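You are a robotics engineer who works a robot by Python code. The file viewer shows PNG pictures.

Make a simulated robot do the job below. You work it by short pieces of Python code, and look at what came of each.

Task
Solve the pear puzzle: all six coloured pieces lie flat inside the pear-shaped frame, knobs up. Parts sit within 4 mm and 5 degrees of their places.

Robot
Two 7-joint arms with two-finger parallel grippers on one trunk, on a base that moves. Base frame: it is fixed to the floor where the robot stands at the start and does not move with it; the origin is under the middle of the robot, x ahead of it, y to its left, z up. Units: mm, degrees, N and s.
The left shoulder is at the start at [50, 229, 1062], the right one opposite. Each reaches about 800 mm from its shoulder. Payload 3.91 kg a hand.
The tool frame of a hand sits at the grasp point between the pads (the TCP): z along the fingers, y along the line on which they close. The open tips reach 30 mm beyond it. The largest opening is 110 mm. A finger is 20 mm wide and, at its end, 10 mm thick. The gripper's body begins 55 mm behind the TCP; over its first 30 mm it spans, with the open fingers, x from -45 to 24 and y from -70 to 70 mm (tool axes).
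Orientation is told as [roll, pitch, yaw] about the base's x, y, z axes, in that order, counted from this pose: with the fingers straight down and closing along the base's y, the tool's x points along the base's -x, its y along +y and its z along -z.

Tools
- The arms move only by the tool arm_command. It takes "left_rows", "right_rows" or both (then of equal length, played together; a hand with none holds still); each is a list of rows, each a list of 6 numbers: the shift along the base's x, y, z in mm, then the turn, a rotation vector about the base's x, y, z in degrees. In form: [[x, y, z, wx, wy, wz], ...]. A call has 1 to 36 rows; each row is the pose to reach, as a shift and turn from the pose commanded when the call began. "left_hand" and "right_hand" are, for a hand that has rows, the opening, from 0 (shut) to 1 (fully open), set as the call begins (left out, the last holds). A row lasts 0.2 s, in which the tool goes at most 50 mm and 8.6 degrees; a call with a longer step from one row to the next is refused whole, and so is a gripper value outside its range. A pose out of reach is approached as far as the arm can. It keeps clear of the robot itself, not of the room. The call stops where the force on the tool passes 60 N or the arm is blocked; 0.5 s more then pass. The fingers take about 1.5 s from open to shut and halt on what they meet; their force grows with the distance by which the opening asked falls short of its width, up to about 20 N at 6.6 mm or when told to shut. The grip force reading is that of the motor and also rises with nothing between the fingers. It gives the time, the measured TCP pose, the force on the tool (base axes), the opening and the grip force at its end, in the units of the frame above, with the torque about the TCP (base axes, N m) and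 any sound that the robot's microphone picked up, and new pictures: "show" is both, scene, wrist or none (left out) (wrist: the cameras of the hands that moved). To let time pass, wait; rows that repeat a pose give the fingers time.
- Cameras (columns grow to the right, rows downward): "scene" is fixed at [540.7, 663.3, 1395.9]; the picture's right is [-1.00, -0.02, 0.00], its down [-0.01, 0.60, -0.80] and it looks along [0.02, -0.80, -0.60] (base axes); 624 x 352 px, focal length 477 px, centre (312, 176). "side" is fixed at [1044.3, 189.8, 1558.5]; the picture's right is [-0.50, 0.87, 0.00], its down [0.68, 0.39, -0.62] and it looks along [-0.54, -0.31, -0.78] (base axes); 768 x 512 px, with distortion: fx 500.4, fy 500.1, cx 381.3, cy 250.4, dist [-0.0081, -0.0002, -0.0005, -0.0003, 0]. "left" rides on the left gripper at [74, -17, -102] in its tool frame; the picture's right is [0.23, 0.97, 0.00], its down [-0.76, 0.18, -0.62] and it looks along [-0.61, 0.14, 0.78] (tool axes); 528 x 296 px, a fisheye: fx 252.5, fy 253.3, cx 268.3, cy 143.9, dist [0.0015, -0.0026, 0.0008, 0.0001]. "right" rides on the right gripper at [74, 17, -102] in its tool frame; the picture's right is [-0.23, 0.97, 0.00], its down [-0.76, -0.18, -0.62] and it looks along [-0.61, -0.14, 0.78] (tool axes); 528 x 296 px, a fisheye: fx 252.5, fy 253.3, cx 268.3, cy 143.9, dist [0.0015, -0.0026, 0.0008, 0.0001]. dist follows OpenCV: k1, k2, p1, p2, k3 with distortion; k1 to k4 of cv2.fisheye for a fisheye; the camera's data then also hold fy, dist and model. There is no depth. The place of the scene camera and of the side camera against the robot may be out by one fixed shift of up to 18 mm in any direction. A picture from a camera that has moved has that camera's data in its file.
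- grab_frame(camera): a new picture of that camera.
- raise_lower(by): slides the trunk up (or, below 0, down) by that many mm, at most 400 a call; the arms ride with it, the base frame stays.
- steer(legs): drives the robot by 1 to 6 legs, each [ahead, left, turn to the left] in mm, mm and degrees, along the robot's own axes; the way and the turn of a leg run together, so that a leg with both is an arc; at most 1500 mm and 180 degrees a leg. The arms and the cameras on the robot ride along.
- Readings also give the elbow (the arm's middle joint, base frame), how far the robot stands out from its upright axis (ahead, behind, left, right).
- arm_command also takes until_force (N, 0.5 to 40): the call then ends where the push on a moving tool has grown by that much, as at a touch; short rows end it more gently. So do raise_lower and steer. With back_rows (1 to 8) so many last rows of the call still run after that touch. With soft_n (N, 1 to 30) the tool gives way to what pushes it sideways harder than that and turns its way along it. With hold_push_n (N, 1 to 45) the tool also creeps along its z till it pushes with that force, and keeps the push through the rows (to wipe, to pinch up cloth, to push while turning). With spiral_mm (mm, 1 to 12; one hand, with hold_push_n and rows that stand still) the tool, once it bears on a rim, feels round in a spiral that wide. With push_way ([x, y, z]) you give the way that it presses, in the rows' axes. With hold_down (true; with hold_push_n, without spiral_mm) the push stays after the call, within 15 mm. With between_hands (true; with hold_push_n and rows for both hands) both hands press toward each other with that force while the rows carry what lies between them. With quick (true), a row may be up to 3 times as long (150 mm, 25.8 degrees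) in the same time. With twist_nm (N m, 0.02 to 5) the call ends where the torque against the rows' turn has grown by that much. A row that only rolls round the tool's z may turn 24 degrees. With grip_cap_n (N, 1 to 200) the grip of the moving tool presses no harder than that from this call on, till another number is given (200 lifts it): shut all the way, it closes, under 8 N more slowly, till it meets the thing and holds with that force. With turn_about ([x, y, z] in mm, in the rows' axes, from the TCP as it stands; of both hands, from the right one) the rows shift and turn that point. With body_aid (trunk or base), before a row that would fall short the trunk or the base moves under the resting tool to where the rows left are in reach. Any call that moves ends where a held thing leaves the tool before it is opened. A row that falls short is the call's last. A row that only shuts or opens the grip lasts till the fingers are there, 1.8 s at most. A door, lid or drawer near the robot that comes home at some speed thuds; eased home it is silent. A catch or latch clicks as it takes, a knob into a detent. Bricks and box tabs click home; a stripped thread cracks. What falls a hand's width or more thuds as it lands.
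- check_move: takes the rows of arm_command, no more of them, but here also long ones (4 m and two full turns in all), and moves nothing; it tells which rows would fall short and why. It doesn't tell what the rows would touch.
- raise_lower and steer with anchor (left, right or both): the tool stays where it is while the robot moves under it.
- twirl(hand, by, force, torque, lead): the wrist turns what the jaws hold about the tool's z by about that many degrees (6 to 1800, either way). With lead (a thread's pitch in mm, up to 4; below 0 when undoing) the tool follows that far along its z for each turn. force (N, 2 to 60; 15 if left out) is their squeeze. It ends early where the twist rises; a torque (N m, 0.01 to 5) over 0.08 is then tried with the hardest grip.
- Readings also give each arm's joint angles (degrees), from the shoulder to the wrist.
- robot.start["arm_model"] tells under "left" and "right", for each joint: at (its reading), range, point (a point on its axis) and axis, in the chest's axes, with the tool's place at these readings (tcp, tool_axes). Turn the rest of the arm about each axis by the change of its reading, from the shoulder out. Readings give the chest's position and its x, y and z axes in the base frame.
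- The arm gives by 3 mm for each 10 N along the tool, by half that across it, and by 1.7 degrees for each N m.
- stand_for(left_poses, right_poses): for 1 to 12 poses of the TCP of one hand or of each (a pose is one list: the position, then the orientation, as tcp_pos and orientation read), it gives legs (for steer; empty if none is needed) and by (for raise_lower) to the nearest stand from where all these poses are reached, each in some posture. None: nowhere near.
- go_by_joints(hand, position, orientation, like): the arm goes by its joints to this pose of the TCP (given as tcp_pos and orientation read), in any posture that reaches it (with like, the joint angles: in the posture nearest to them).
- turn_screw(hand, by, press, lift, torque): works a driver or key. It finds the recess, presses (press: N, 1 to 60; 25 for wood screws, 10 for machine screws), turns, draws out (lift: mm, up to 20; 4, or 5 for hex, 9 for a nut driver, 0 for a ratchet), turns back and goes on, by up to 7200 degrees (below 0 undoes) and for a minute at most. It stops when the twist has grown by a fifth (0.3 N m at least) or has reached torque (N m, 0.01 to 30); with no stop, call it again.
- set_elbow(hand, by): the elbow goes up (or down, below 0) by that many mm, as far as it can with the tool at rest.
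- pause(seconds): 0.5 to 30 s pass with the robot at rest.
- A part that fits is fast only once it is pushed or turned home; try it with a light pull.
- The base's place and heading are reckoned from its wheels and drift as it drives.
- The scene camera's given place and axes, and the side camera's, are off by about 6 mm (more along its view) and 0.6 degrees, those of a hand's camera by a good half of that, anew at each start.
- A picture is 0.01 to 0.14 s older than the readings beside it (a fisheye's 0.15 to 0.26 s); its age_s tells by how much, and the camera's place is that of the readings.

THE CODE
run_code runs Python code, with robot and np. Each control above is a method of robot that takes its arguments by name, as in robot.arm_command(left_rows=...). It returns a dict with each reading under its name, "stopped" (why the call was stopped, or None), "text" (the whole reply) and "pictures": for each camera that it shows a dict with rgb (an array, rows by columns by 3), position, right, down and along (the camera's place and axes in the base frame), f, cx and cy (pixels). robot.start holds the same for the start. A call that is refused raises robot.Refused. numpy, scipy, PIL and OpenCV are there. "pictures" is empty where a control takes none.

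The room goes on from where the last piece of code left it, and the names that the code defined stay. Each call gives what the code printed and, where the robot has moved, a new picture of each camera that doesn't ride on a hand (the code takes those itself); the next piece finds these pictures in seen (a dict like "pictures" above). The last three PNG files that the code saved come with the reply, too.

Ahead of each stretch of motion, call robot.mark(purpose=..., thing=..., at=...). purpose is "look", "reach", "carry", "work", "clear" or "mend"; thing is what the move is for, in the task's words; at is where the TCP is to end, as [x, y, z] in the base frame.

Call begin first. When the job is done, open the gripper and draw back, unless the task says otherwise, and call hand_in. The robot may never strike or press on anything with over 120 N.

Request:
begin()

```text
The code runs in /workdir/runs/start0.
time: 0.0
left_tcp_pos: [401.1, 110.3, 1011.9]
left_orientation: [0.0, 0.0, 0.0]
left_force: [-0.1, 0.4, -0.7]
left_ft_torque: [0.0, -0.02, -0.03]
left_grip_width: 110.2
left_gripper_force: 0.1
left_joint angles: [102.3, 34.0, -78.5, 106.6, -74.6, 104.3, -104.4]
left_elbow: [312.5, 386.8, 1122.6]
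right_tcp_pos: [267.3, -106.2, 1106.6]
right_orientation: [0.0, 0.0, 0.0]
right_force: [0.7, -1.1, -1.1]
right_ft_torque: [-0.02, -0.01, 0.01]
right_grip_width: 110.0
right_gripper_force: 0.2
right_joint angles: [108.2, 30.2, -57.8, 119.2, -52.7, 115.2, -77.6]
right_elbow: [311.0, -370.4, 1158.2]
trunk travel left (down, up): [-282.0, 221.0]
robot x, y, heading: [-2.6, 2.5, -0.1]
stands out: [447.0, 295.0, 448.0, 439.0]
chest position: [0.7, 0.2, 1061.4]
chest axes: [[1.0, 0.0, 0.0], [0.0, 1.0, 0.0], [0.0, 0.0, 1.0]]
at 0 s; pictures: scene, side
```

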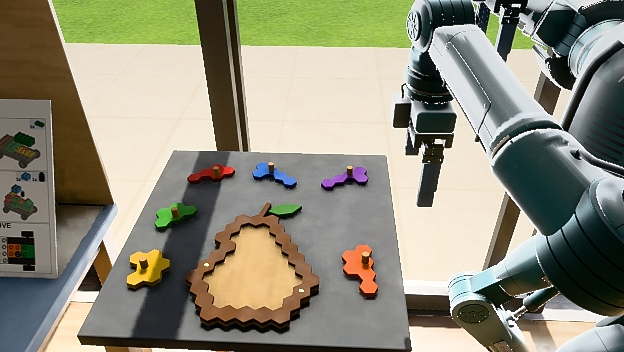

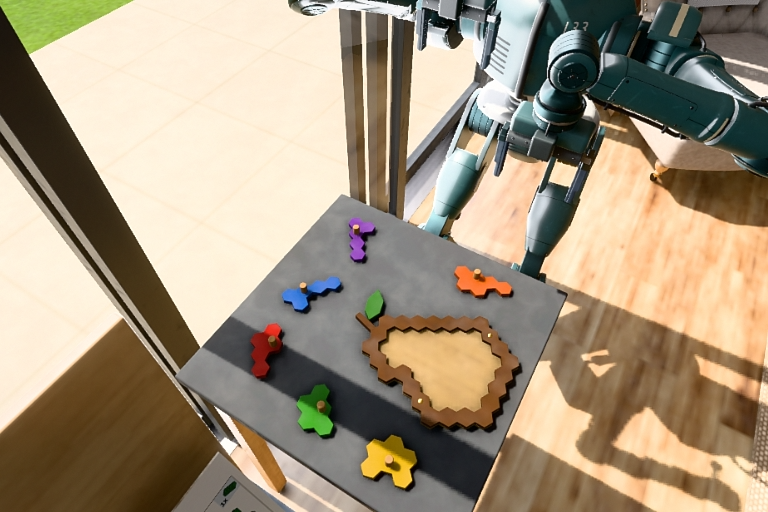

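```python
import cv2, numpy as np
from PIL import Image
print(robot.start.keys())
for k,v in robot.start['pictures'].items():
    print(k,{a:b for a,b in v.items() if a!='rgb'})
P={}
for c in ['scene','side','left','right']:
    r=robot.grab_frame(camera=c)
    print(r.keys())
    P[c]=r['pictures'][c]
    print(c,{a:b for a,b in P[c].items() if a!='rgb'})
Image.fromarray(P['side']['rgb'][180:512,160:580]).resize((1680,1328),Image.LANCZOS).save('side_c.png')
Image.fromarray(P['scene']['rgb'][130:352,70:420]).resize((1400,888),Image.LANCZOS).save('scene_c.png')
Image.fromarray(np.vstack([P['left']['rgb'],P['right']['rgb']])).resize((1056,1184),Image.LANCZOS).save('hands.png')
print(robot.start['arm_model'])
```

```text
dict_keys(['stopped', 'text', 'time', 'left_tcp_pos', 'left_orientation', 'left_force', 'left_ft_torque', 'left_grip_width', 'left_gripper_force', 'left_joint angles', 'left_elbow', 'right_tcp_pos', 'right_orientation', 'right_force', 'right_ft_torque', 'right_grip_width', 'right_gripper_force', 'right_joint angles', 'right_elbow', 'trunk travel left (down, up)', 'robot x, y, heading', 'stands out', 'chest position', 'chest axes', 'pictures', 'arm_model'])
scene {'position': array([ 540.7,  663.3, 1395.9]), 'right': array([-0.9997, -0.0249,  0.    ]), 'down': array([-0.0149,  0.5999, -0.7999]), 'along': array([ 0.0199, -0.7997, -0.6001]), 'f': 477.3, 'cx': 312.0, 'cy': 176.0, 'age_s': 0.034}
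right {'position': array([ 194. ,  -89.8, 1210. ]), 'right': array([0.2269, 0.9739, 0.0019]), 'down': array([ 0.7616, -0.1787,  0.6229]), 'along': array([ 0.607 , -0.1399, -0.7822]), 'f': 252.5, 'cx': 268.3, 'cy': 143.9, 'fy': 253.3, 'dist': array([ 0.0015, -0.0026,  0.0008,  0.0001]), 'model': 'fisheye', 'age_s': 0.18}
left {'position': array([ 327.9,   93.2, 1112.5]), 'right': array([-0.229 ,  0.9734,  0.0011]), 'down': array([0.7621, 0.1786, 0.6223]), 'along': array([ 0.6056,  0.1434, -0.7827]), 'f': 252.5, 'cx': 268.3, 'cy': 143.9, 'fy': 253.3, 'dist': array([ 0.0015, -0.0026,  0.0008,  0.0001]), 'model': 'fisheye', 'age_s': 0.186}
side {'position': array([1044.3,  189.8, 1558.5]), 'right': array([-0.499 ,  0.8666,  0.    ]), 'down': array([ 0.6779,  0.3903, -0.623 ]), 'along': array([-0.5399, -0.3108, -0.7822]), 'f': 500.4, 'cx': 381.3, 'cy': 250.4, 'fy': 500.1, 'dist': array([-0.0081, -0.0002, -0.0005, -0.0003,  0.    ]), 'model': 'radial', 'age_s': 0.046}
dict_keys(['stopped', 'text', 'taken', 'pictures'])
scene {'position': array([ 540.7,  663.3, 1395.9]), 'right': array([-0.9997, -0.0249,  0.    ]), 'down': array([-0.0149,  0.5999, -0.7999]), 'along': array([ 0.0199, -0.7997, -0.6001]), 'f': 477.3, 'cx': 312.0, 'cy': 176.0, 'age_s': 0.034}
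dict_keys(['stopped', 'text', 'taken', 'pictures'])
side {'position': array([1044.3,  189.8, 1558.5]), 'right': array([-0.499 ,  0.8666,  0.    ]), 'down': array([ 0.6779,  0.3903, -0.623 ]), 'along': array([-0.5399, -0.3108, -0.7822]), 'f': 500.4, 'cx': 381.3, 'cy': 250.4, 'fy': 500.1, 'dist': array([-0.0081, -0.0002, -0.0005, -0.0003,  0.    ]), 'model': 'radial', 'age_s': 0.046}
dict_keys(['stopped', 'text', 'taken', 'pictures'])
left {'position': array([ 327.9,   93.2, 1112.5]), 'right': array([-0.229 ,  0.9734,  0.0011]), 'down': array([0.7621, 0.1786, 0.6223]), 'along': array([ 0.6056,  0.1434, -0.7827]), 'f': 252.5, 'cx': 268.3, 'cy': 143.9, 'fy': 253.3, 'dist': array([ 0.0015, -0.0026,  0.0008,  0.0001]), 'model': 'fisheye', 'age_s': 0.186}
dict_keys(['stopped', 'text', 'taken', 'pictures'])
right {'position': array([ 194. ,  -89.8, 1210. ]), 'right': array([0.2269, 0.9739, 0.0019]), 'down': array([ 0.7616, -0.1787,  0.6229]), 'along': array([ 0.607 , -0.1399, -0.7822]), 'f': 252.5, 'cx': 268.3, 'cy': 143.9, 'fy': 253.3, 'dist': array([ 0.0015, -0.0026,  0.0008,  0.0001]), 'model': 'fisheye', 'age_s': 0.18}
{'left': {'at': [102.27, 33.96, -78.53, 106.59, -74.58, 104.3, -104.36], 'range': [[-66.0, 170.0], [-23.0, 147.0], [-147.0, 147.0], [2.0, 144.0], [-164.0, 164.0], [-115.0, 115.0], [-172.0, 172.0]], 'point': [[50.0, 164.6, 0.0], [50.0, 229.0, 0.0], [125.4, 281.0, 16.4], [311.1, 385.9, 60.8], [352.6, 301.9, 89.7], [401.7, 110.4, 140.2], [401.7, 110.4, 85.2]], 'axis': [[0.0, -1.0, 0.0], [-0.2125, 0.0, 0.9772], [-0.8105, -0.5587, -0.1762], [0.3167, -0.1649, -0.9341], [-0.2409, 0.9385, -0.2474], [0.9686, 0.2486, -0.0001], [0.0, 0.0004, 1.0]], 'slides': [False, False, False, False, False, False, False], 'tcp': [401.7, 110.4, -49.8], 'tool_axes': [[-1.0, -0.0007, 0.0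], [-0.0007, 1.0, -0.0004], [0.0, -0.0004, -1.0]]}, 'right': {'at': [108.23, 30.16, -57.8, 119.23, -52.73, 115.16, -77.62], 'range': [[-66.0, 170.0], [-23.0, 147.0], [-147.0, 147.0], [2.0, 144.0], [-164.0, 164.0], [-115.0, 115.0], [-172.0, 172.0]], 'point': [[50.0, -164.6, 0.0], [50.0, -229.0, 0.0], [126.4, -275.7, 25.2], [309.3, -370.1, 96.6], [307.3, -286.9, 148.4], [267.7, -106.6, 235.3], [267.7, -106.6, 180.3]], 'axis': [[0.0, -1.0, 0.0], [0.3128, 0.0, -0.9498], [0.8213, -0.5024, 0.2704], [-0.5189, -0.4608, 0.72], [-0.1942, 0.8838, 0.4257], [-0.9767, -0.2145, -0.0001], [0.0, 0.0006, -1.0]], 'slides': [False, False, False, False, False, False, False], 'tcp': [267.7, -106.5, 45.3], 'tool_axes': [[-1.0, -0.0001, 0.0], [-0.0001, 1.0, 0.0006], [0.0, 0.0006, -1.0]]}}
at 0 s; pictures: side_c.png, scene_c.png, hands.png
```

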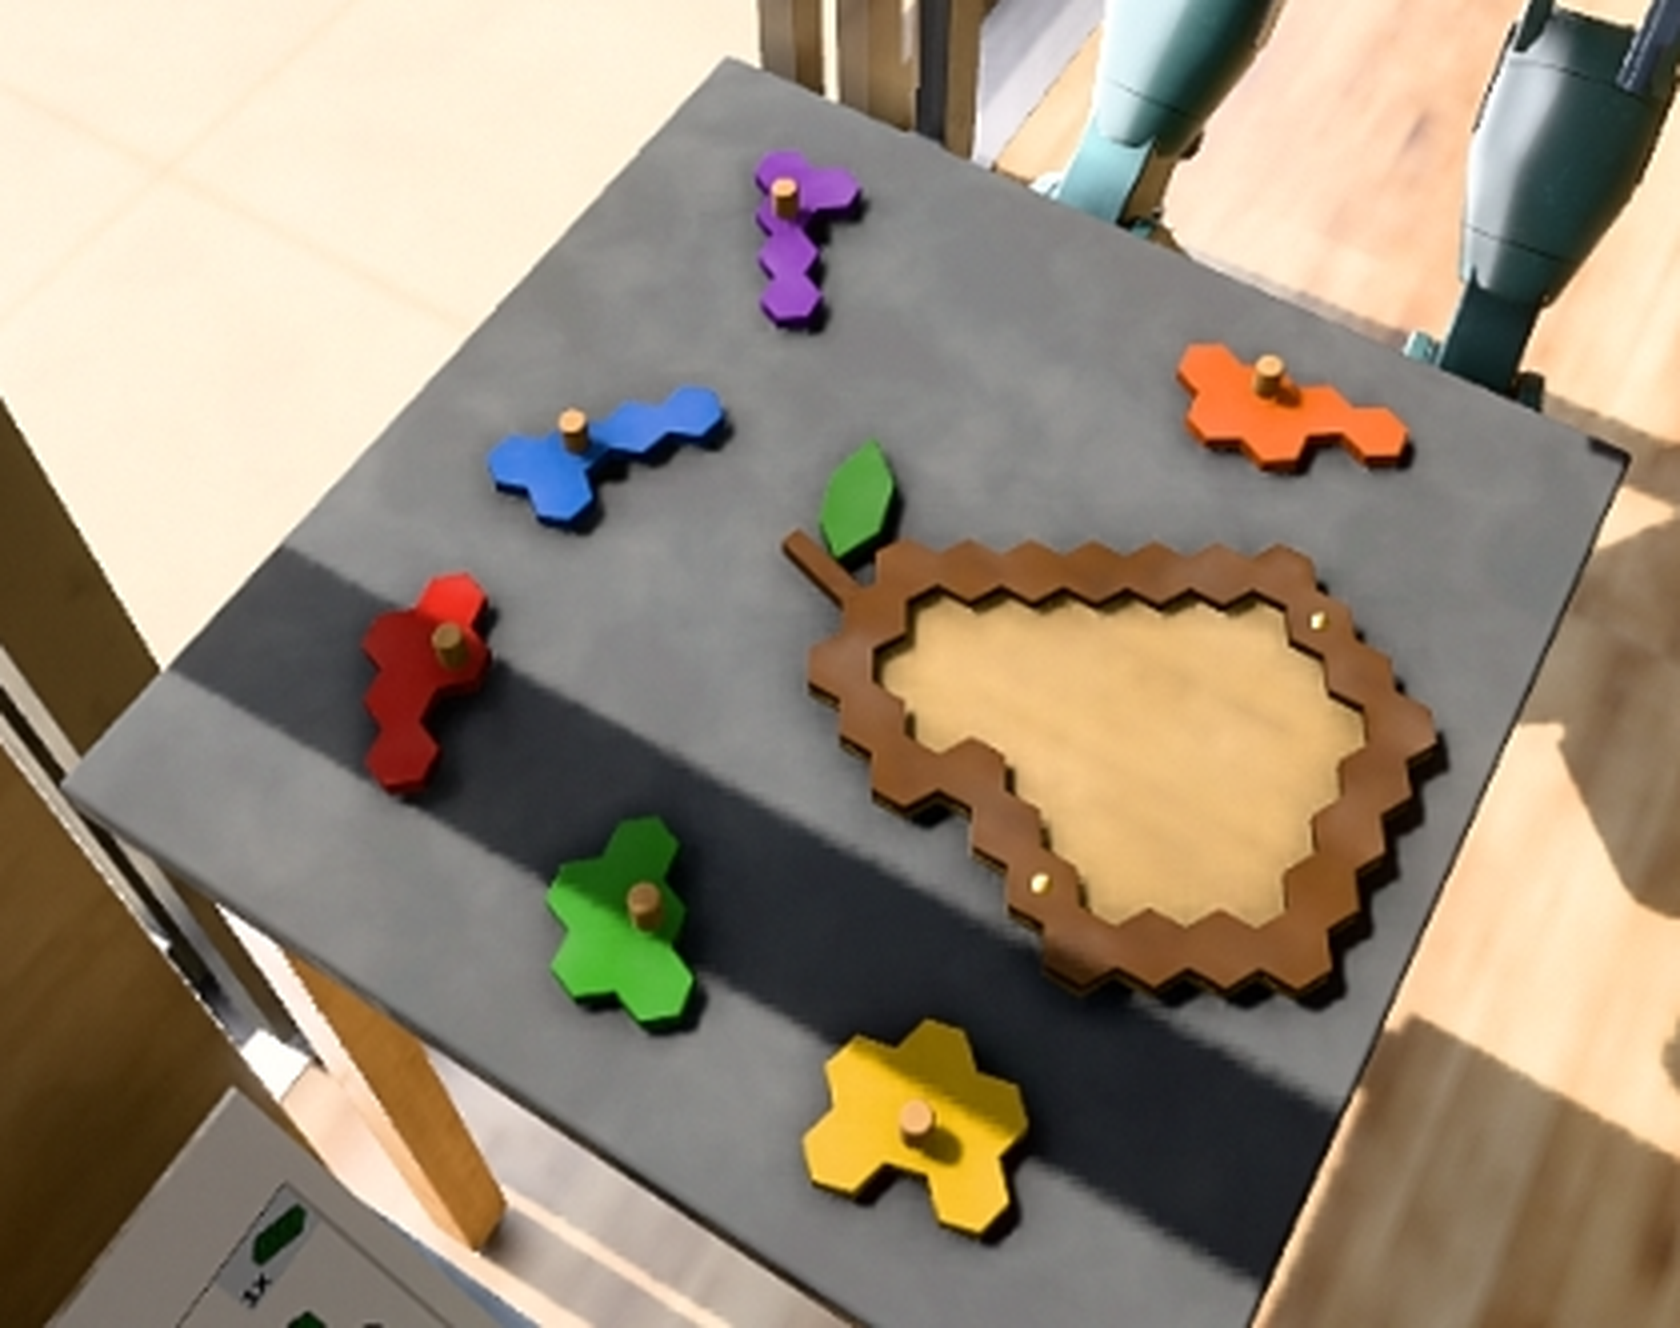

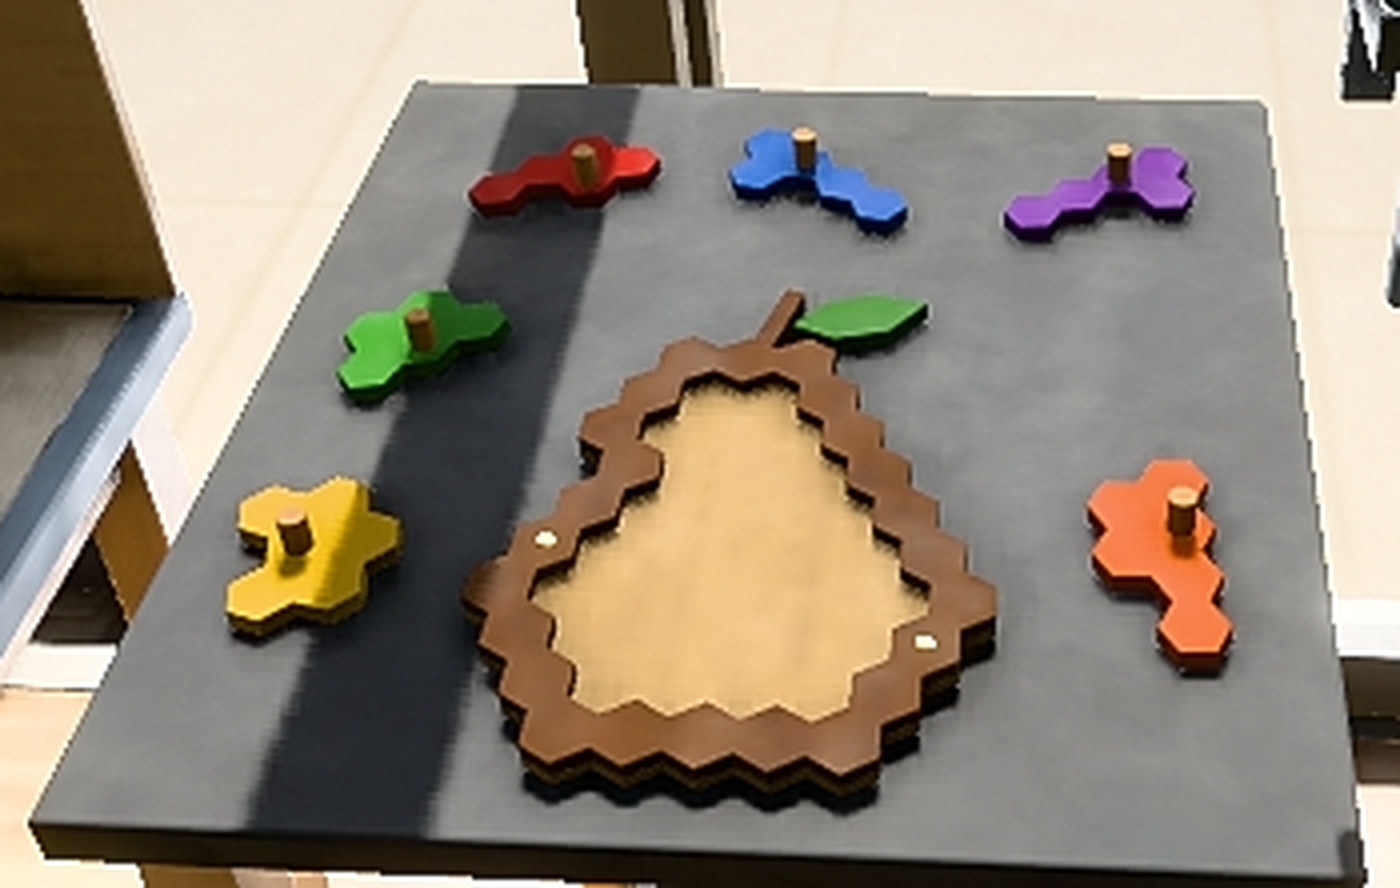

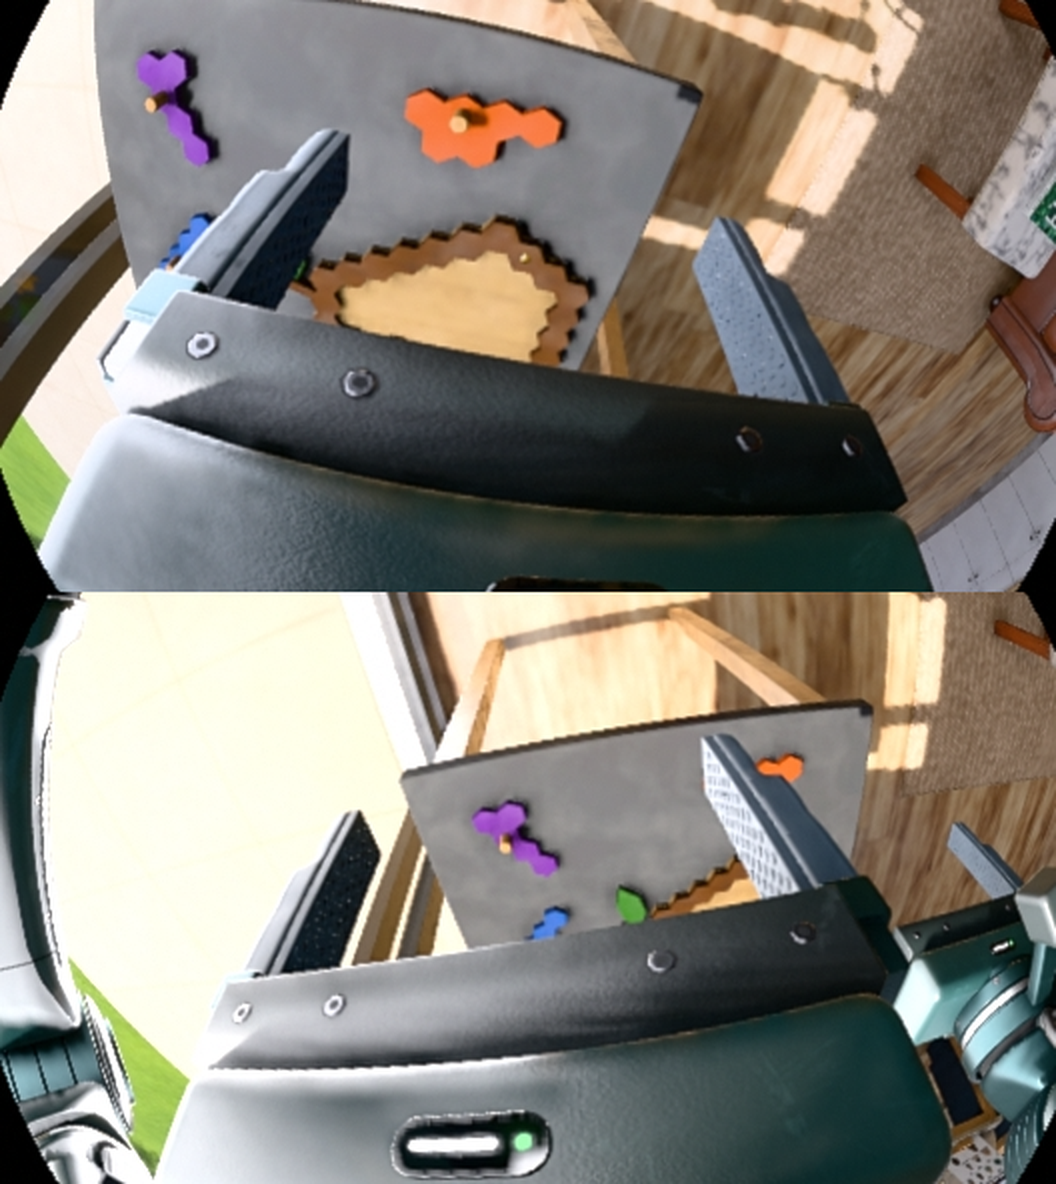

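```python
from scipy.spatial.transform import Rotation as Rot
from scipy.optimize import least_squares
def grab(c,n=6):
    acc=None
    for i in range(n):
        p=robot.grab_frame(camera=c)['pictures'][c]
        acc=p['rgb'].astype(float) if acc is None else acc+p['rgb']
    p=dict(p); p['rgbf']=acc/n; p['rgb']=np.clip(acc/n+.5,0,255).astype(np.uint8); p['name']=c
    return p
def camR(p):
    R=np.array([p['right'],p['down'],p['along']],float)
    u,s,vt=np.linalg.svd(R); return u@vt
def proj(p,X):
    X=np.asarray(X,float); sh=X.shape[:-1]; X=X.reshape(-1,3)
    c=(X-p['position'])@camR(p).T
    m=p.get('model'); fy=p.get('fy',p['f'])
    if m=='fisheye':
        r=np.hypot(c[:,0],c[:,1])+1e-12; th=np.arctan2(r,c[:,2]); k=p['dist']
        td=th*(1+k[0]*th**2+k[1]*th**4+k[2]*th**6+k[3]*th**8)
        x=td*c[:,0]/r; y=td*c[:,1]/r
    else:
        x=c[:,0]/c[:,2]; y=c[:,1]/c[:,2]
        if m=='radial':
            k1,k2,p1,p2,k3=p['dist']; r2=x*x+y*y; g=1+k1*r2+k2*r2**2+k3*r2**3
            x,y=x*g+2*p1*x*y+p2*(r2+2*x*x), y*g+p1*(r2+2*y*y)+2*p2*x*y
    return np.stack([p['f']*x+p['cx'],fy*y+p['cy']],-1).reshape(*sh,2)
def ray(p,uv):
    uv=np.asarray(uv,float); sh=uv.shape[:-1]; uv=uv.reshape(-1,2)
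    m=p.get('model'); fy=p.get('fy',p['f'])
    x=(uv[:,0]-p['cx'])/p['f']; y=(uv[:,1]-p['cy'])/fy
    if m=='fisheye':
        td=np.hypot(x,y)+1e-12; th=td.copy(); k=p['dist']
        for i in range(10): th=td/(1+k[0]*th**2+k[1]*th**4+k[2]*th**6+k[3]*th**8)
        d=np.stack([np.sin(th)*x/td,np.sin(th)*y/td,np.cos(th)],-1)
    else:
        if m=='radial':
            k1,k2,p1,p2,k3=p['dist']; x0,y0=x.copy(),y.copy()
            for i in range(10):
                r2=x*x+y*y; g=1+k1*r2+k2*r2**2+k3*r2**3
                x,y=(x0-2*p1*x*y-p2*(r2+2*x*x))/g,(y0-p1*(r2+2*y*y)-2*p2*x*y)/g
        d=np.stack([x,y,np.ones_like(x)],-1); d/=np.linalg.norm(d,axis=1,keepdims=True)
    return (d@camR(p)).reshape(*sh,3)
def onz(p,uv,z):
    d=ray(p,uv); t=(z-p['position'][2])/d[...,2]; return p['position']+d*t[...,None]
def tri(obs):
    A=np.zeros((3,3)); b=np.zeros(3)
    for p,uv in obs:
        d=ray(p,uv); M=np.eye(3)-np.outer(d,d); A+=M; b+=M@p['position']
    X=np.linalg.solve(A,b)
    return X,[np.round(proj(p,X)-uv,1) for p,uv in obs]
def ortho(p,z,x0,x1,y0,y1,s=2,interp=cv2.INTER_CUBIC):
    # top view: image right = +x, image up = +y
    xs=np.arange(x0,x1,1/s); ys=np.arange(y1,y0,-1/s)
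    X,Y=np.meshgrid(xs,ys); uv=proj(p,np.stack([X,Y,np.full_like(X,z)],-1)).astype(np.float32)
    return cv2.remap(p['rgb'],uv[...,0],uv[...,1],interp)
P0={c:grab(c,8) for c in ['scene','side','left','right']}
for c in P0: print(c,np.abs(P0[c]['rgbf']-P[c]['rgb']).mean())
sd=lambda u,v:np.array([160+(u+.5)/4-.5,180+(v+.5)/4-.5])
sc=lambda u,v:np.array([70+(u+.5)/4-.5,130+(v+.5)/4-.5])
lf=lambda u,v:np.array([(u+.5)/2-.5,(v+.5)/2-.5])
rt=lambda u,v:np.array([(u+.5)/2-.5,(v-592+.5)/2-.5])
pts={'purple':((784,188),(1119,149)),'blue':((572,419),(804,133)),'red':((447,636),(583,150)),'green':((644,896),(416,314)),'yellow':((917,1115),(291,516)),'orange':((1269,365),(1183,496)),
'c1':((729,58),(1265,102)),'c2':((62,787),(416,82)),'c3':((1630,457),(1362,870)),'pin1':((1318,621),(926,641)),'pin2':((1040,883),(546,539))}
for k,(a,b) in pts.items(): print(k,*tri([(P0['side'],sd(*a)),(P0['scene'],sc(*b))]))
print('hands')
print('purple',*tri([(P0['left'],lf(152,104)),(P0['right'],rt(505,846))]))
print('c3',*tri([(P0['left'],lf(700,92)),(P0['right'],rt(872,708))]))
print('orange',*tri([(P0['left'],lf(459,124)),(P0['side'],sd(1269,365)),(P0['scene'],sc(1183,496))]))
```

```text
scene 0.6351230150058275
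side 0.6215486526489258
left 2.1776407977579852
right 4.443621444598007
purple [ 478.643322   -197.13370755  778.02878784] [array([0. , 0.5]), array([ 0.3, -0.4])]
blue [ 653.75692521 -205.91385015  780.14059598] [array([0.1, 0.9]), array([ 0.5, -0.6])]
red [ 774.37844974 -186.55552942  779.83377388] [array([0.1, 0.7]), array([ 0.4, -0.4])]
green [829.46991948 -45.02646497 781.9485171 ] [array([0.2, 1.4]), array([ 0.8, -0.7])]
yellow [848.73330363  90.87641985 782.74104791] [array([0.4, 1.6]), array([ 1.1, -0.9])]
orange [459.83922005  66.0532884  779.00451524] [array([0.1, 0.8]), array([ 0.6, -0.7])]
c1 [ 385.82022956 -293.10126973  744.98022788] [array([0. , 0.2]), array([ 0.1, -0.1])]
c2 [ 903.85227275 -303.47522642  744.20861362] [array([0. , 0.5]), array([ 0.3, -0.2])]
c3 [401.43482674 233.99254226 750.90158886] [array([0. , 0.3]), array([ 0.2, -0.2])]
pin1 [570.55284099 139.30474871 766.34327532] [array([0.2, 1.1]), array([ 0.8, -0.9])]
pin2 [740.21424652  87.39041758 767.24563336] [array([0.3, 1.3]), array([ 0.9, -0.8])]
hands
purple [ 469.16198864 -186.38575219  788.25379516] [array([-0.4,  0.7]), array([ 0.1, -0.6])]
c3 [398.38318788 232.01147847 755.49323522] [array([-1.3,  0.7]), array([ 0.6, -0.7])]
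orange [458.75896165  66.55276788 777.96496425] [array([-1.3,  0.8]), array([0.5, 0.9]), array([ 1.2, -0.1])]
at 0 s; pictures: none, as the robot has not moved
```

```python
for c in ['side','scene','left']:
    Image.fromarray(ortho(P0[c],757,380,920,-300,240,2.5)).save('o_'+c+'.png')
```

```text
at 0 s; pictures: o_side.png, o_scene.png, o_left.png
```

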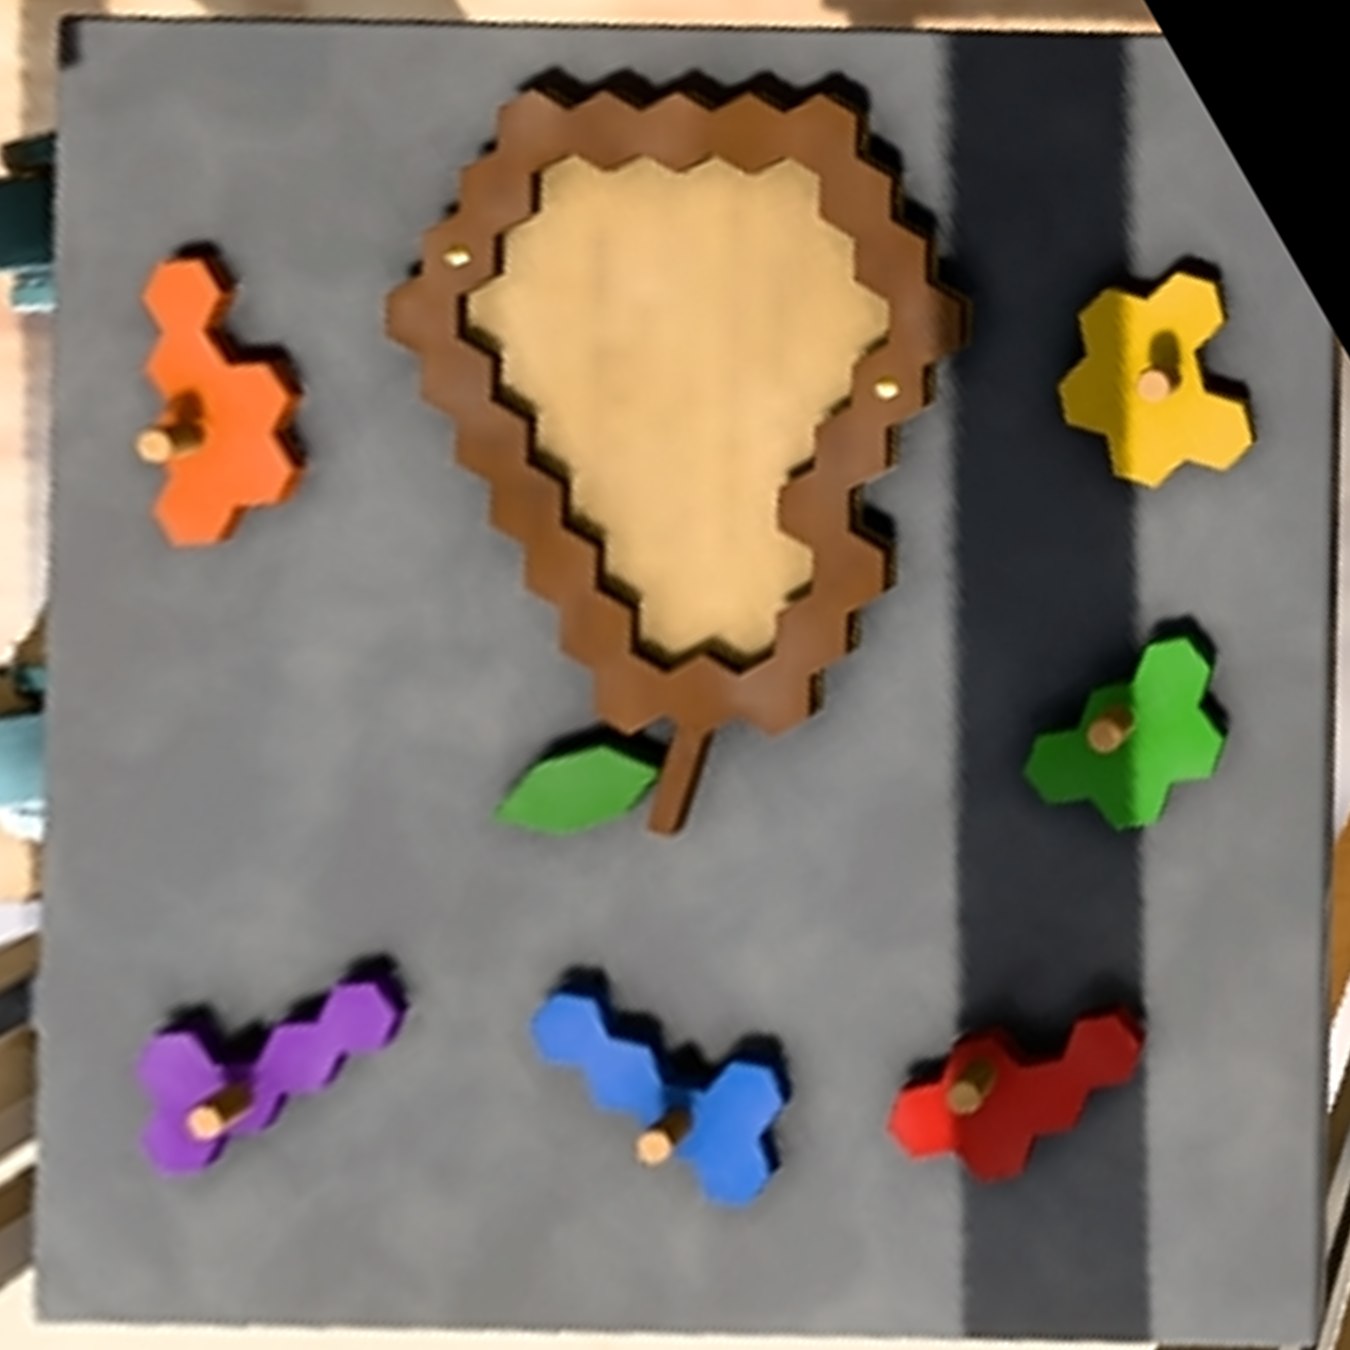

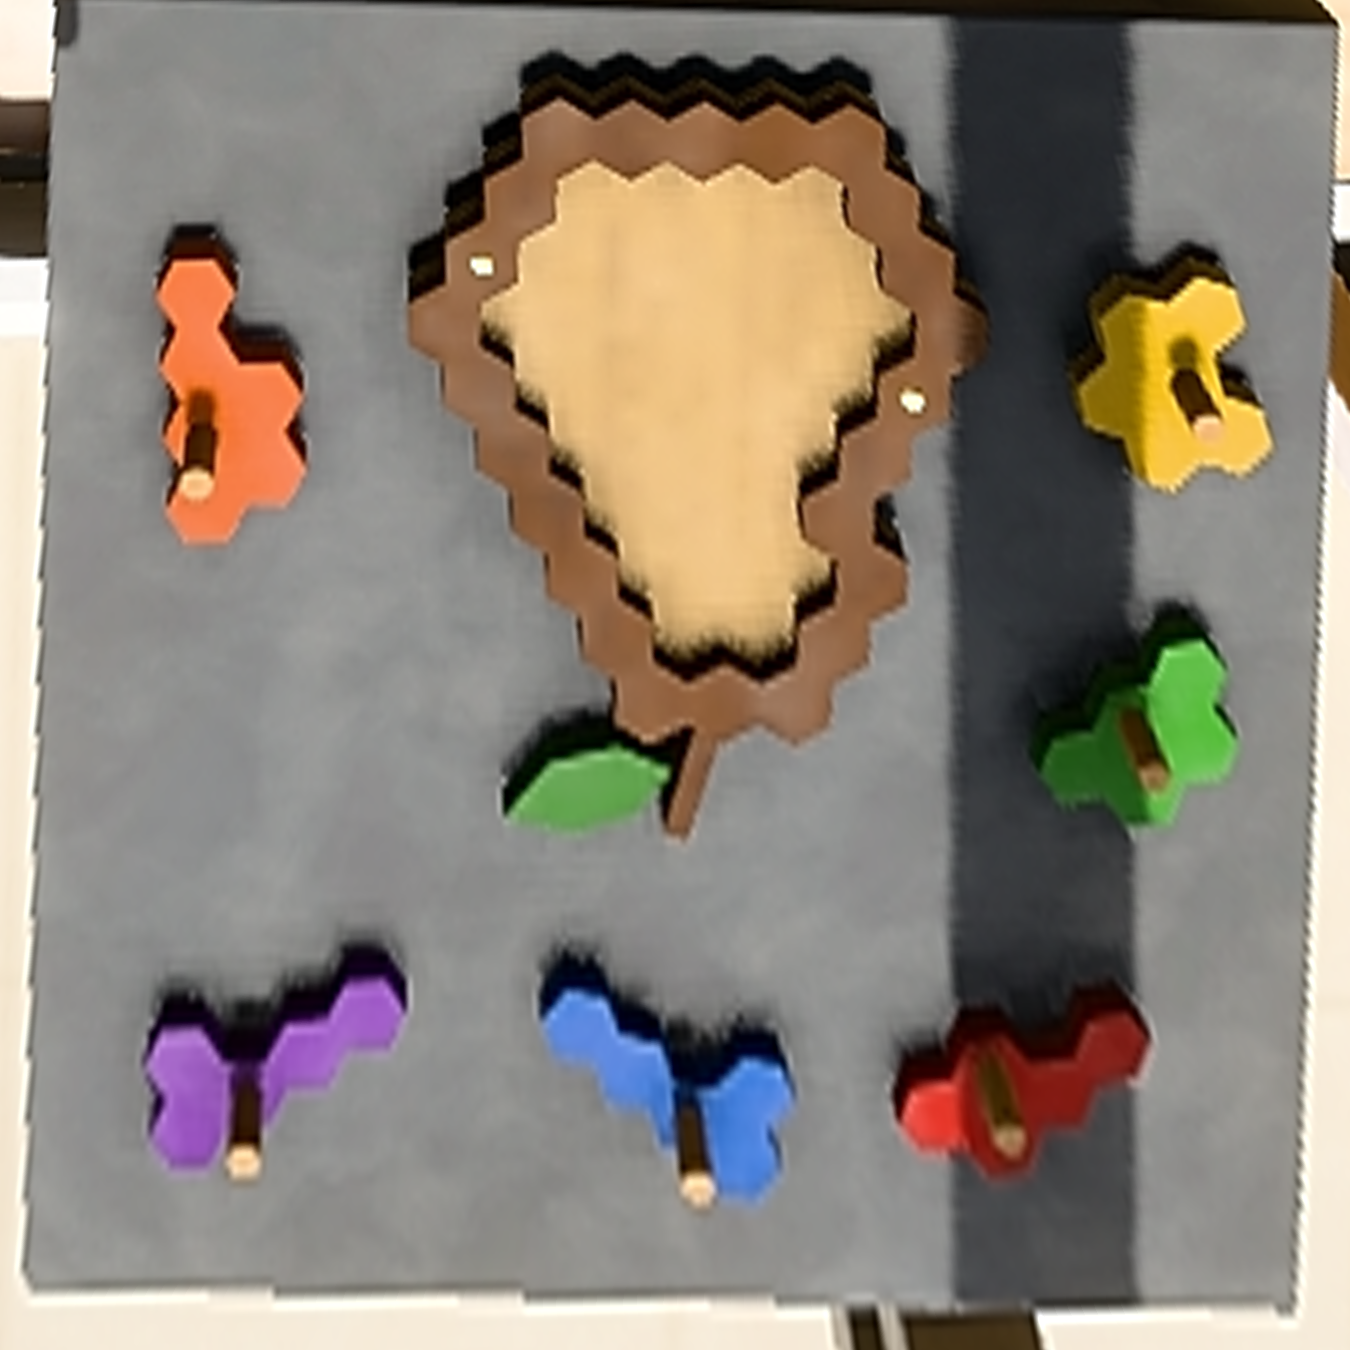

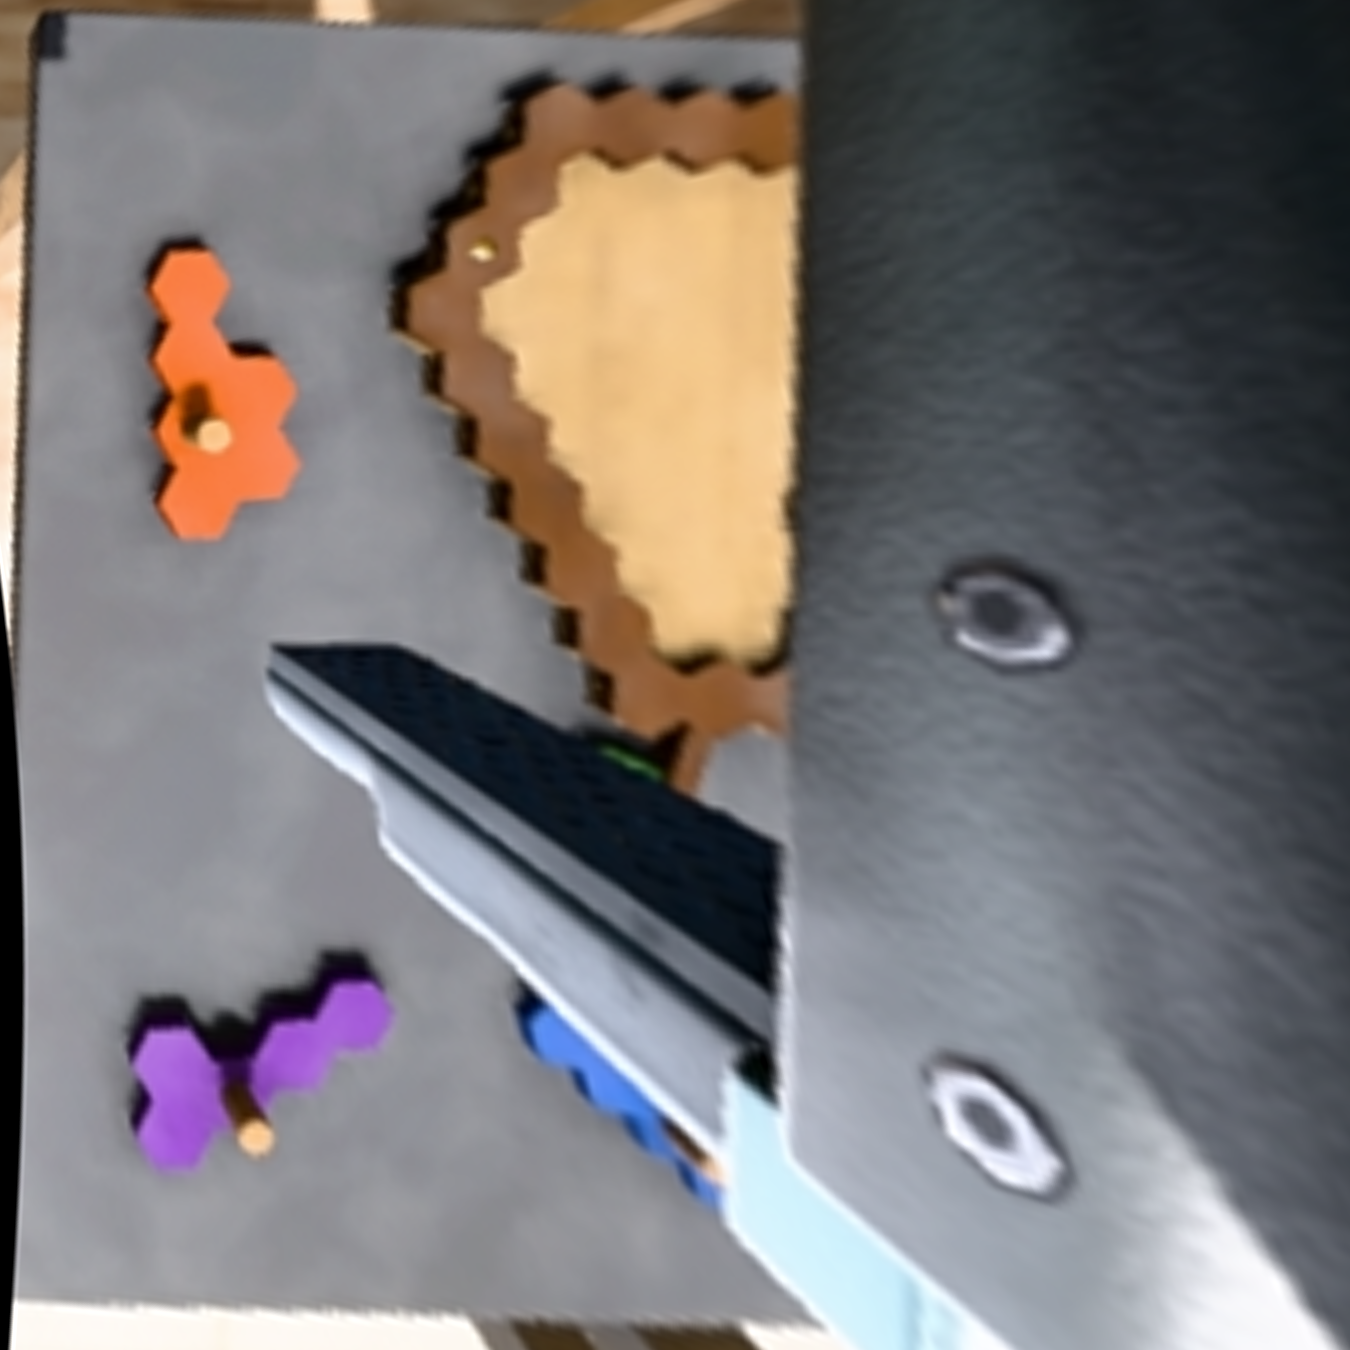

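```python
def o2w(px,py): return np.array([380+px/2.5,240-py/2.5])
raw={'orange':[(190,437),(183,292),(186,365),(194,510),(253,398),(257,470)],
'yellow':[(1165,378),(1188,308),(1117,325),(1097,393),(1147,447),(1217,432)],
'green':[(1120,720),(1175,670),(1187,745),(1062,767),(1130,792)],
'purple':[(240,1100),(362,1015),(300,1055),(177,1067),(183,1140)],
'blue':[(678,1122),(568,1027),(622,1075),(745,1097),(732,1170)],
'red':[(982,1072),(1103,1048),(1047,1097),(993,1143),(927,1120)]}
B=np.array([[1,0],[.5,np.sqrt(3)/2]])
def R2(a): a=np.radians(a); return np.array([[np.cos(a),-np.sin(a)],[np.sin(a),np.cos(a)]])
cells={};pose0={}
for k,v in raw.items():
    W=np.array([o2w(*p) for p in v]); z=0
    for i in range(len(W)):
        for j in range(i):
            d=W[i]-W[j]
            if np.hypot(*d)<35: z+=np.exp(6j*np.arctan2(d[1],d[0]))
    a=np.degrees(np.angle(z))/6
    q=((W-W[0])@R2(a))@np.linalg.inv(B)/29.2
    cells[k]=[tuple(int(t) for t in x) for x in np.round(q)]; pose0[k]=np.array([*W[0],a])
    print(k,pose0[k].round(1),cells[k],np.abs(q-np.round(q)).max().round(2))
rows=[(0,0,4),(-1,0,5),(-2,0,6),(-3,1,5),(-4,2,4),(-5,3,3),(-6,4,3),(-7,5,2)]
board=[(q0+i,r) for r,q0,n in rows for i in range(n)]
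board=[(q-3,r+3) for q,r in board]
print([ (np.array(c)@B).round(1).tolist() for c in board])
def rotc(c,k):
    q,r=c
    for i in range(k%6): q,r=-r,q+r
    return (q,r)
pl={}
for k in cells:
    pl[k]=[]
    for t in range(6):
        for b in board:
            s=frozenset((rotc(c,t)[0]+b[0],rotc(c,t)[1]+b[1]) for c in cells[k])
            if s<=set(board): pl[k].append((t,b,s))
sols=[]
def solve(free,left,cur):
    if not left: sols.append(dict(cur)); return
    c=min(free)
    for k in left:
        for t,b,s in pl[k]:
            if c in s and s<=free: solve(free-s,left-{k},cur+[(k,(t,b))])
solve(frozenset(board),frozenset(cells),[])
print(len(sols)); 
for s in sols: print(s)
```

```text
orange [456.   65.2 -27.1] [(0, 0), (-2, 2), (-1, 1), (1, -1), (0, 1), (1, 0)] 0.02
yellow [846.   88.8  13.1] [(0, 0), (0, 1), (-1, 1), (-1, 0), (0, -1), (1, -1)] 0.05
green [828.  -48.  -20.4] [(0, 0), (0, 1), (1, 0), (0, -1), (1, -1)] 0.06
purple [ 476.  -200.   -25.6] [(0, 0), (0, 2), (0, 1), (-1, 0), (0, -1)] 0.05
blue [ 651.2 -208.8   19.4] [(0, 0), (-2, 2), (-1, 1), (1, 0), (1, -1)] 0.03
red [ 772.8 -188.8  -19.8] [(0, 0), (1, 1), (1, 0), (1, -1), (0, -1)] 0.05
[[-1.5, 2.6], [-0.5, 2.6], [0.5, 2.6], [1.5, 2.6], [-2.0, 1.7], [-1.0, 1.7], [0.0, 1.7], [1.0, 1.7], [2.0, 1.7], [-2.5, 0.9], [-1.5, 0.9], [-0.5, 0.9], [0.5, 0.9], [1.5, 0.9], [2.5, 0.9], [-2.0, 0.0], [-1.0, 0.0], [0.0, 0.0], [1.0, 0.0], [2.0, 0.0], [-1.5, -0.9], [-0.5, -0.9], [0.5, -0.9], [1.5, -0.9], [-1.0, -1.7], [0.0, -1.7], [1.0, -1.7], [-0.5, -2.6], [0.5, -2.6], [1.5, -2.6], [0.0, -3.5], [1.0, -3.5]]
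1
{'purple': (5, (-2, 1)), 'orange': (4, (-2, 3)), 'blue': (0, (0, -2)), 'red': (5, (0, 0)), 'yellow': (3, (1, 1)), 'green': (0, (2, -3))}
at 0 s; pictures: none, as the robot has not moved
```

```python
sol=sols[0]
NB=[(1,0),(0,1),(-1,1),(-1,0),(0,-1),(1,-1)]
def bedges(cs,ts=(-.25,0,.25)):
    # unit-pitch boundary samples, outward normals
    S=set(cs); Pp=[];Nn=[]
    for c in cs:
        for d in NB:
            if (c[0]+d[0],c[1]+d[1]) not in S:
                n=np.array(d)@B; t=np.array([-n[1],n[0]])
                for s in ts: Pp.append(np.array(c)@B+n/2+t*s/np.sqrt(3)); Nn.append(n)
    return np.array(Pp),np.array(Nn)
ring=sorted({(c[0]+d[0],c[1]+d[1]) for c in board for d in NB}-set(board))
def shapes(ts):
    SH={k:bedges(cells[k],ts) for k in cells}
    a,b=bedges(board,ts); SH['fin']=(a,-b); SH['fout']=bedges(board+ring,ts); return SH
SH=shapes((-.22,0,.22)); SHV=shapes((-.5,.5))
from scipy.ndimage import map_coordinates
def samp(img,uv): return np.stack([map_coordinates(img[...,i],[uv[...,1],uv[...,0]],order=1,mode='nearest') for i in range(3)],-1)
def corr(p,c):
    q=dict(p); R=camR(p); q['position']=p['position']+R.T@c[:3]
    R2_=Rot.from_rotvec(np.radians(c[3:6])).as_matrix()@R
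    q['right'],q['down'],q['along']=R2_; return q
M={'pitch':np.array([28.8]),'zp':np.array([757.]),'zf':np.array([764.]),'frame':np.array([657,88,-.7])}
for k in cells: M[k]=pose0[k].copy()
for c in P0: M['c_'+c]=np.zeros(6); M['g_'+c]=np.array([.5,0,0.])
def mpts(M,k,cam,S=None):
    u,n=(S or SH)[k]; g=M['g_'+cam][{'fin':1,'fout':2}.get(k,0)]
    ps=M['frame'] if k in('fin','fout') else M[k]; z=M['zf'][0] if k in('fin','fout') else M['zp'][0]
    R=R2(ps[2]); xy=(u*M['pitch'][0]-n*g)@R.T+ps[:2]
    return np.c_[xy,np.full(len(xy),z)],np.c_[n@R.T,np.zeros(len(xy))]
HUE={'orange':(18,12),'yellow':(47,10),'green':(115,25),'purple':(280,22),'blue':(218,18),'red':(358,12),'fin':(24,14),'fout':(24,14)}
def hsv(c): return cv2.cvtColor((np.asarray(c,np.float32)/255).reshape(-1,1,3),cv2.COLOR_RGB2HSV).reshape(-1,3)
def find_edges(p,X,N,k,w=3.,ming=12):
    uv=proj(p,X); T=np.cross([0,0,1.],N); t=proj(p,X+T*.5)-uv; t/=np.linalg.norm(t,axis=1,keepdims=True)
    n=np.c_[t[:,1],-t[:,0]]; n*=np.sign(((proj(p,X+N*.5)-uv)*n).sum(1))[:,None]
    s=np.arange(-w-2,w+2.01,.25); pr=0
    for o in(-.5,0,.5): pr=pr+samp(p['rgbf'],uv[:,None]+o*t[:,None]+s[None,:,None]*n[:,None])/3
    g=np.zeros(pr.shape[:2]); g[:,2:-2]=np.linalg.norm(pr[:,4:]-pr[:,:-4],axis=2)
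    H,W=p['rgb'].shape[:2]; out=[]
    for i in range(len(uv)):
        if not(4<uv[i,0]<W-4 and 4<uv[i,1]<H-4): continue
        if 'mask' in p and p['mask'][int(uv[i,1]),int(uv[i,0])]: continue
        best=None
        for j in range(8,len(s)-8):
            if g[i,j]>=g[i,j-3:j+4].max() and g[i,j]>ming:
                h=hsv(pr[i,j-7])[0]
                if abs((h[0]-HUE[k][0]+180)%360-180)<HUE[k][1] and h[1]>.3 and h[2]>.2:
                    if best is None or g[i,j]>1.6*g[i,best]: best=j
        if best is None: continue
        j=best; ww=np.clip(g[i,j-5:j+6]-.5*g[i,j],0,None); ss=(ww*s[j-5:j+6]).sum()/ww.sum()
        out.append((i,*(uv[i]+ss*n[i]),*n[i]))
    return np.array(out).reshape(-1,5)
def pack(M,keys): return np.concatenate([M[k] for k in keys])
def unpack(M,keys,x):
    M=dict(M); i=0
    for k in keys: n=len(M[k]); M[k]=x[i:i+n].copy(); i+=n
    return M
# coarse start from hand-picked points
pobs=[]
for k in cells:
    pobs+= [(P0['side'],k,sd(*pts[k][0])),(P0['scene'],k,sc(*pts[k][1]))]
pobs+=[(P0['left'],'orange',lf(459,124)),(P0['left'],'purple',lf(152,104)),(P0['right'],'purple',rt(505,846))]
for k in('pin1','pin2'): pobs+=[(P0['side'],k,sd(*pts[k][0])),(P0['scene'],k,sc(*pts[k][1]))]
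pobs+=[(P0['left'],'pin1',lf(524,258))]
for k in('c1','c2','c3'):
    pobs+=[(P0['side'],k,sd(*pts[k][0])),(P0['scene'],k,sc(*pts[k][1]))]
pobs+=[(P0['left'],'c3',lf(700,95)),(P0['right'],'c3',rt(872,708)),(P0['right'],'c1',rt(403,779))]
M['zk']=np.array([780.]);M['zt']=np.array([747.]);M['c1']=np.array([386.,-293]);M['c2']=np.array([904.,-303]);M['c3']=np.array([401.,234])
def ppoint(M,k):
    if k in cells: return np.r_[M[k][:2],M['zk']]
    if k[0]=='c': return np.r_[M[k],M['zt']]
    u=np.array([-3,np.sqrt(3)]) if k=='pin1' else np.array([3.,0])
    return np.r_[R2(M['frame'][2])@u*M['pitch'][0]+M['frame'][:2],M['zf']+1.5]
M['shift']=np.zeros(3)
def priors(M):
    r=[M['shift']/8]
    for c in('side','scene'): r+=[(camR(P0[c]).T@M['c_'+c][:3]-M['shift'])/5,M['c_'+c][3:]/.45]
    for c in('left','right'): r+=[M['c_'+c][:3]/2.5,M['c_'+c][3:]/.3]
    for c in P0: r.append((M['g_'+c]-[.5,0,0])/1.)
    return np.concatenate(r)
keys=list(M)
def f(x):
    m=unpack(M,keys,x); r=[priors(m)]
    for p,k,uv in pobs: r.append((proj(corr(p,m['c_'+p['name']]),ppoint(m,k))-uv)/.5)
    r.append([(m[k][2]-pose0[k][2]) for k in cells]); r.append(m['zp']-m['zk']+23)
    return np.concatenate(r)
s=least_squares(f,pack(M,keys)); M=unpack(M,keys,s.x)
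np.set_printoptions(suppress=True,precision=2,linewidth=150)
print(s.cost)
vis={'side':list(SH),'scene':list(SH),'left':['orange','purple','fin','fout'],'right':['purple']}
m=np.zeros((296,528),np.uint8); cv2.fillPoly(m,[np.array([(40,160),(125,80),(165,58),(180,62),(180,100),(152,145),(300,178),(460,200),(500,296),(0,296)])],1); P0['left']['mask']=m
for it in range(4):
    E=[]
    for c in vis:
        pc=corr(P0[c],M['c_'+c])
        for k in vis[c]: E.append((P0[c],k,find_edges(pc,*mpts(M,k,c),k,w=2.5 if it<2 else 1.5)))
    def f(x):
        m=unpack(M,keys,x); r=[priors(m)]
        C={c:corr(P0[c],m['c_'+c]) for c in P0}
        for p,k,uv in pobs: r.append((proj(C[p['name']],ppoint(m,k))-uv)/.6)
        for p,k,e in E:
            X=mpts(m,k,p['name'])[0][e[:,0].astype(int)]
            d=((proj(C[p['name']],X)-e[:,1:3])*e[:,3:5]).sum(1)/.3
            r.append(np.sign(d)*np.sqrt(np.log1p(d*d))*.6)
        return np.concatenate(r)
    s=least_squares(f,pack(M,keys),max_nfev=30); M=unpack(M,keys,s.x); print(s.cost,len(s.fun))
sg=unpack(M,keys,np.sqrt(np.diag(np.linalg.inv(s.jac.T@s.jac))))
for k in M: print(k,M[k],sg[k])
E0=E
def overlay(p,pc,segs,z=3,box=None,col=(255,255,255)):
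    im=cv2.resize(p['rgb'],None,fx=z,fy=z,interpolation=cv2.INTER_CUBIC)
    for X in segs:
        uv=((proj(pc,X)+.5)*z-.5)*16
        for a,b in zip(uv[::2],uv[1::2]): cv2.line(im,tuple(int(t) for t in a),tuple(int(t) for t in b),col,1,cv2.LINE_AA,4)
    if box: im=im[box[1]*z:box[3]*z,box[0]*z:box[2]*z]
    return im
for c,bx in(('side',(240,200,540,500)),('scene',(110,150,400,345)),('left',(50,10,320,190))):
    Image.fromarray(overlay(P0[c],corr(P0[c],M['c_'+c]),[mpts(M,k,c,SHV)[0] for k in SH],4,bx)).save('ov_'+c+'.png')
```

```text
14.660830906738026
137.50869605842914 1634
125.87014089001939 1635
105.94535975412234 1629
106.4793920522275 1630
pitch [27.98] [0.2]
zp [765.46] [3.61]
zf [769.27] [3.58]
frame [648.62  89.36  -1.59] [3.22 2.28 0.18]
orange [457.45  69.14 -27.34] [2.34 2.12 0.24]
yellow [839.87  88.16  12.77] [4.34 2.53 0.32]
green [819.93 -44.86 -20.69] [4.24 2.54 0.39]
purple [ 474.72 -189.26  -26.26] [2.53 2.72 0.26]
blue [ 646.54 -199.92   19.3 ] [3.32 2.84 0.33]
red [ 765.08 -181.95  -19.89] [3.98 2.88 0.37]
c_scene [ 8.84  6.97 15.32 -0.5   0.15 -0.24] [3.42 2.72 4.85 0.06 0.15 0.11]
g_scene [ 0.51  0.28 -0.16] [0.08 0.14 0.15]
c_side [-3.37  1.2  14.67 -0.21 -0.61 -0.28] [3.57 3.61 5.63 0.11 0.15 0.15]
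g_side [0.53 0.19 0.02] [0.07 0.13 0.14]
c_left [ 0.21  1.03  3.44 -0.06 -0.09  0.44] [2.08 2.05 1.99 0.16 0.17 0.15]
g_left [ 0.37  0.2  -0.24] [0.1  0.21 0.22]
c_right [-0.75  0.31 -3.79  0.03  0.02 -0.07] [2.16 2.08 2.04 0.23 0.23 0.19]
g_right [ 0.9 -0.  -0. ] [0.22 1.   1.  ]
zk [784.07] [3.53]
zt [755.38] [3.74]
c1 [ 385.87 -278.16] [2.49 3.37]
c2 [ 891.53 -293.3 ] [4.9  3.76]
c3 [400.31 233.25] [2.29 2.59]
shift [ -5.88  -6.4  -11.29] [4.79 4.53 4.07]
at 0 s; pictures: ov_side.png, ov_scene.png, ov_left.png
```

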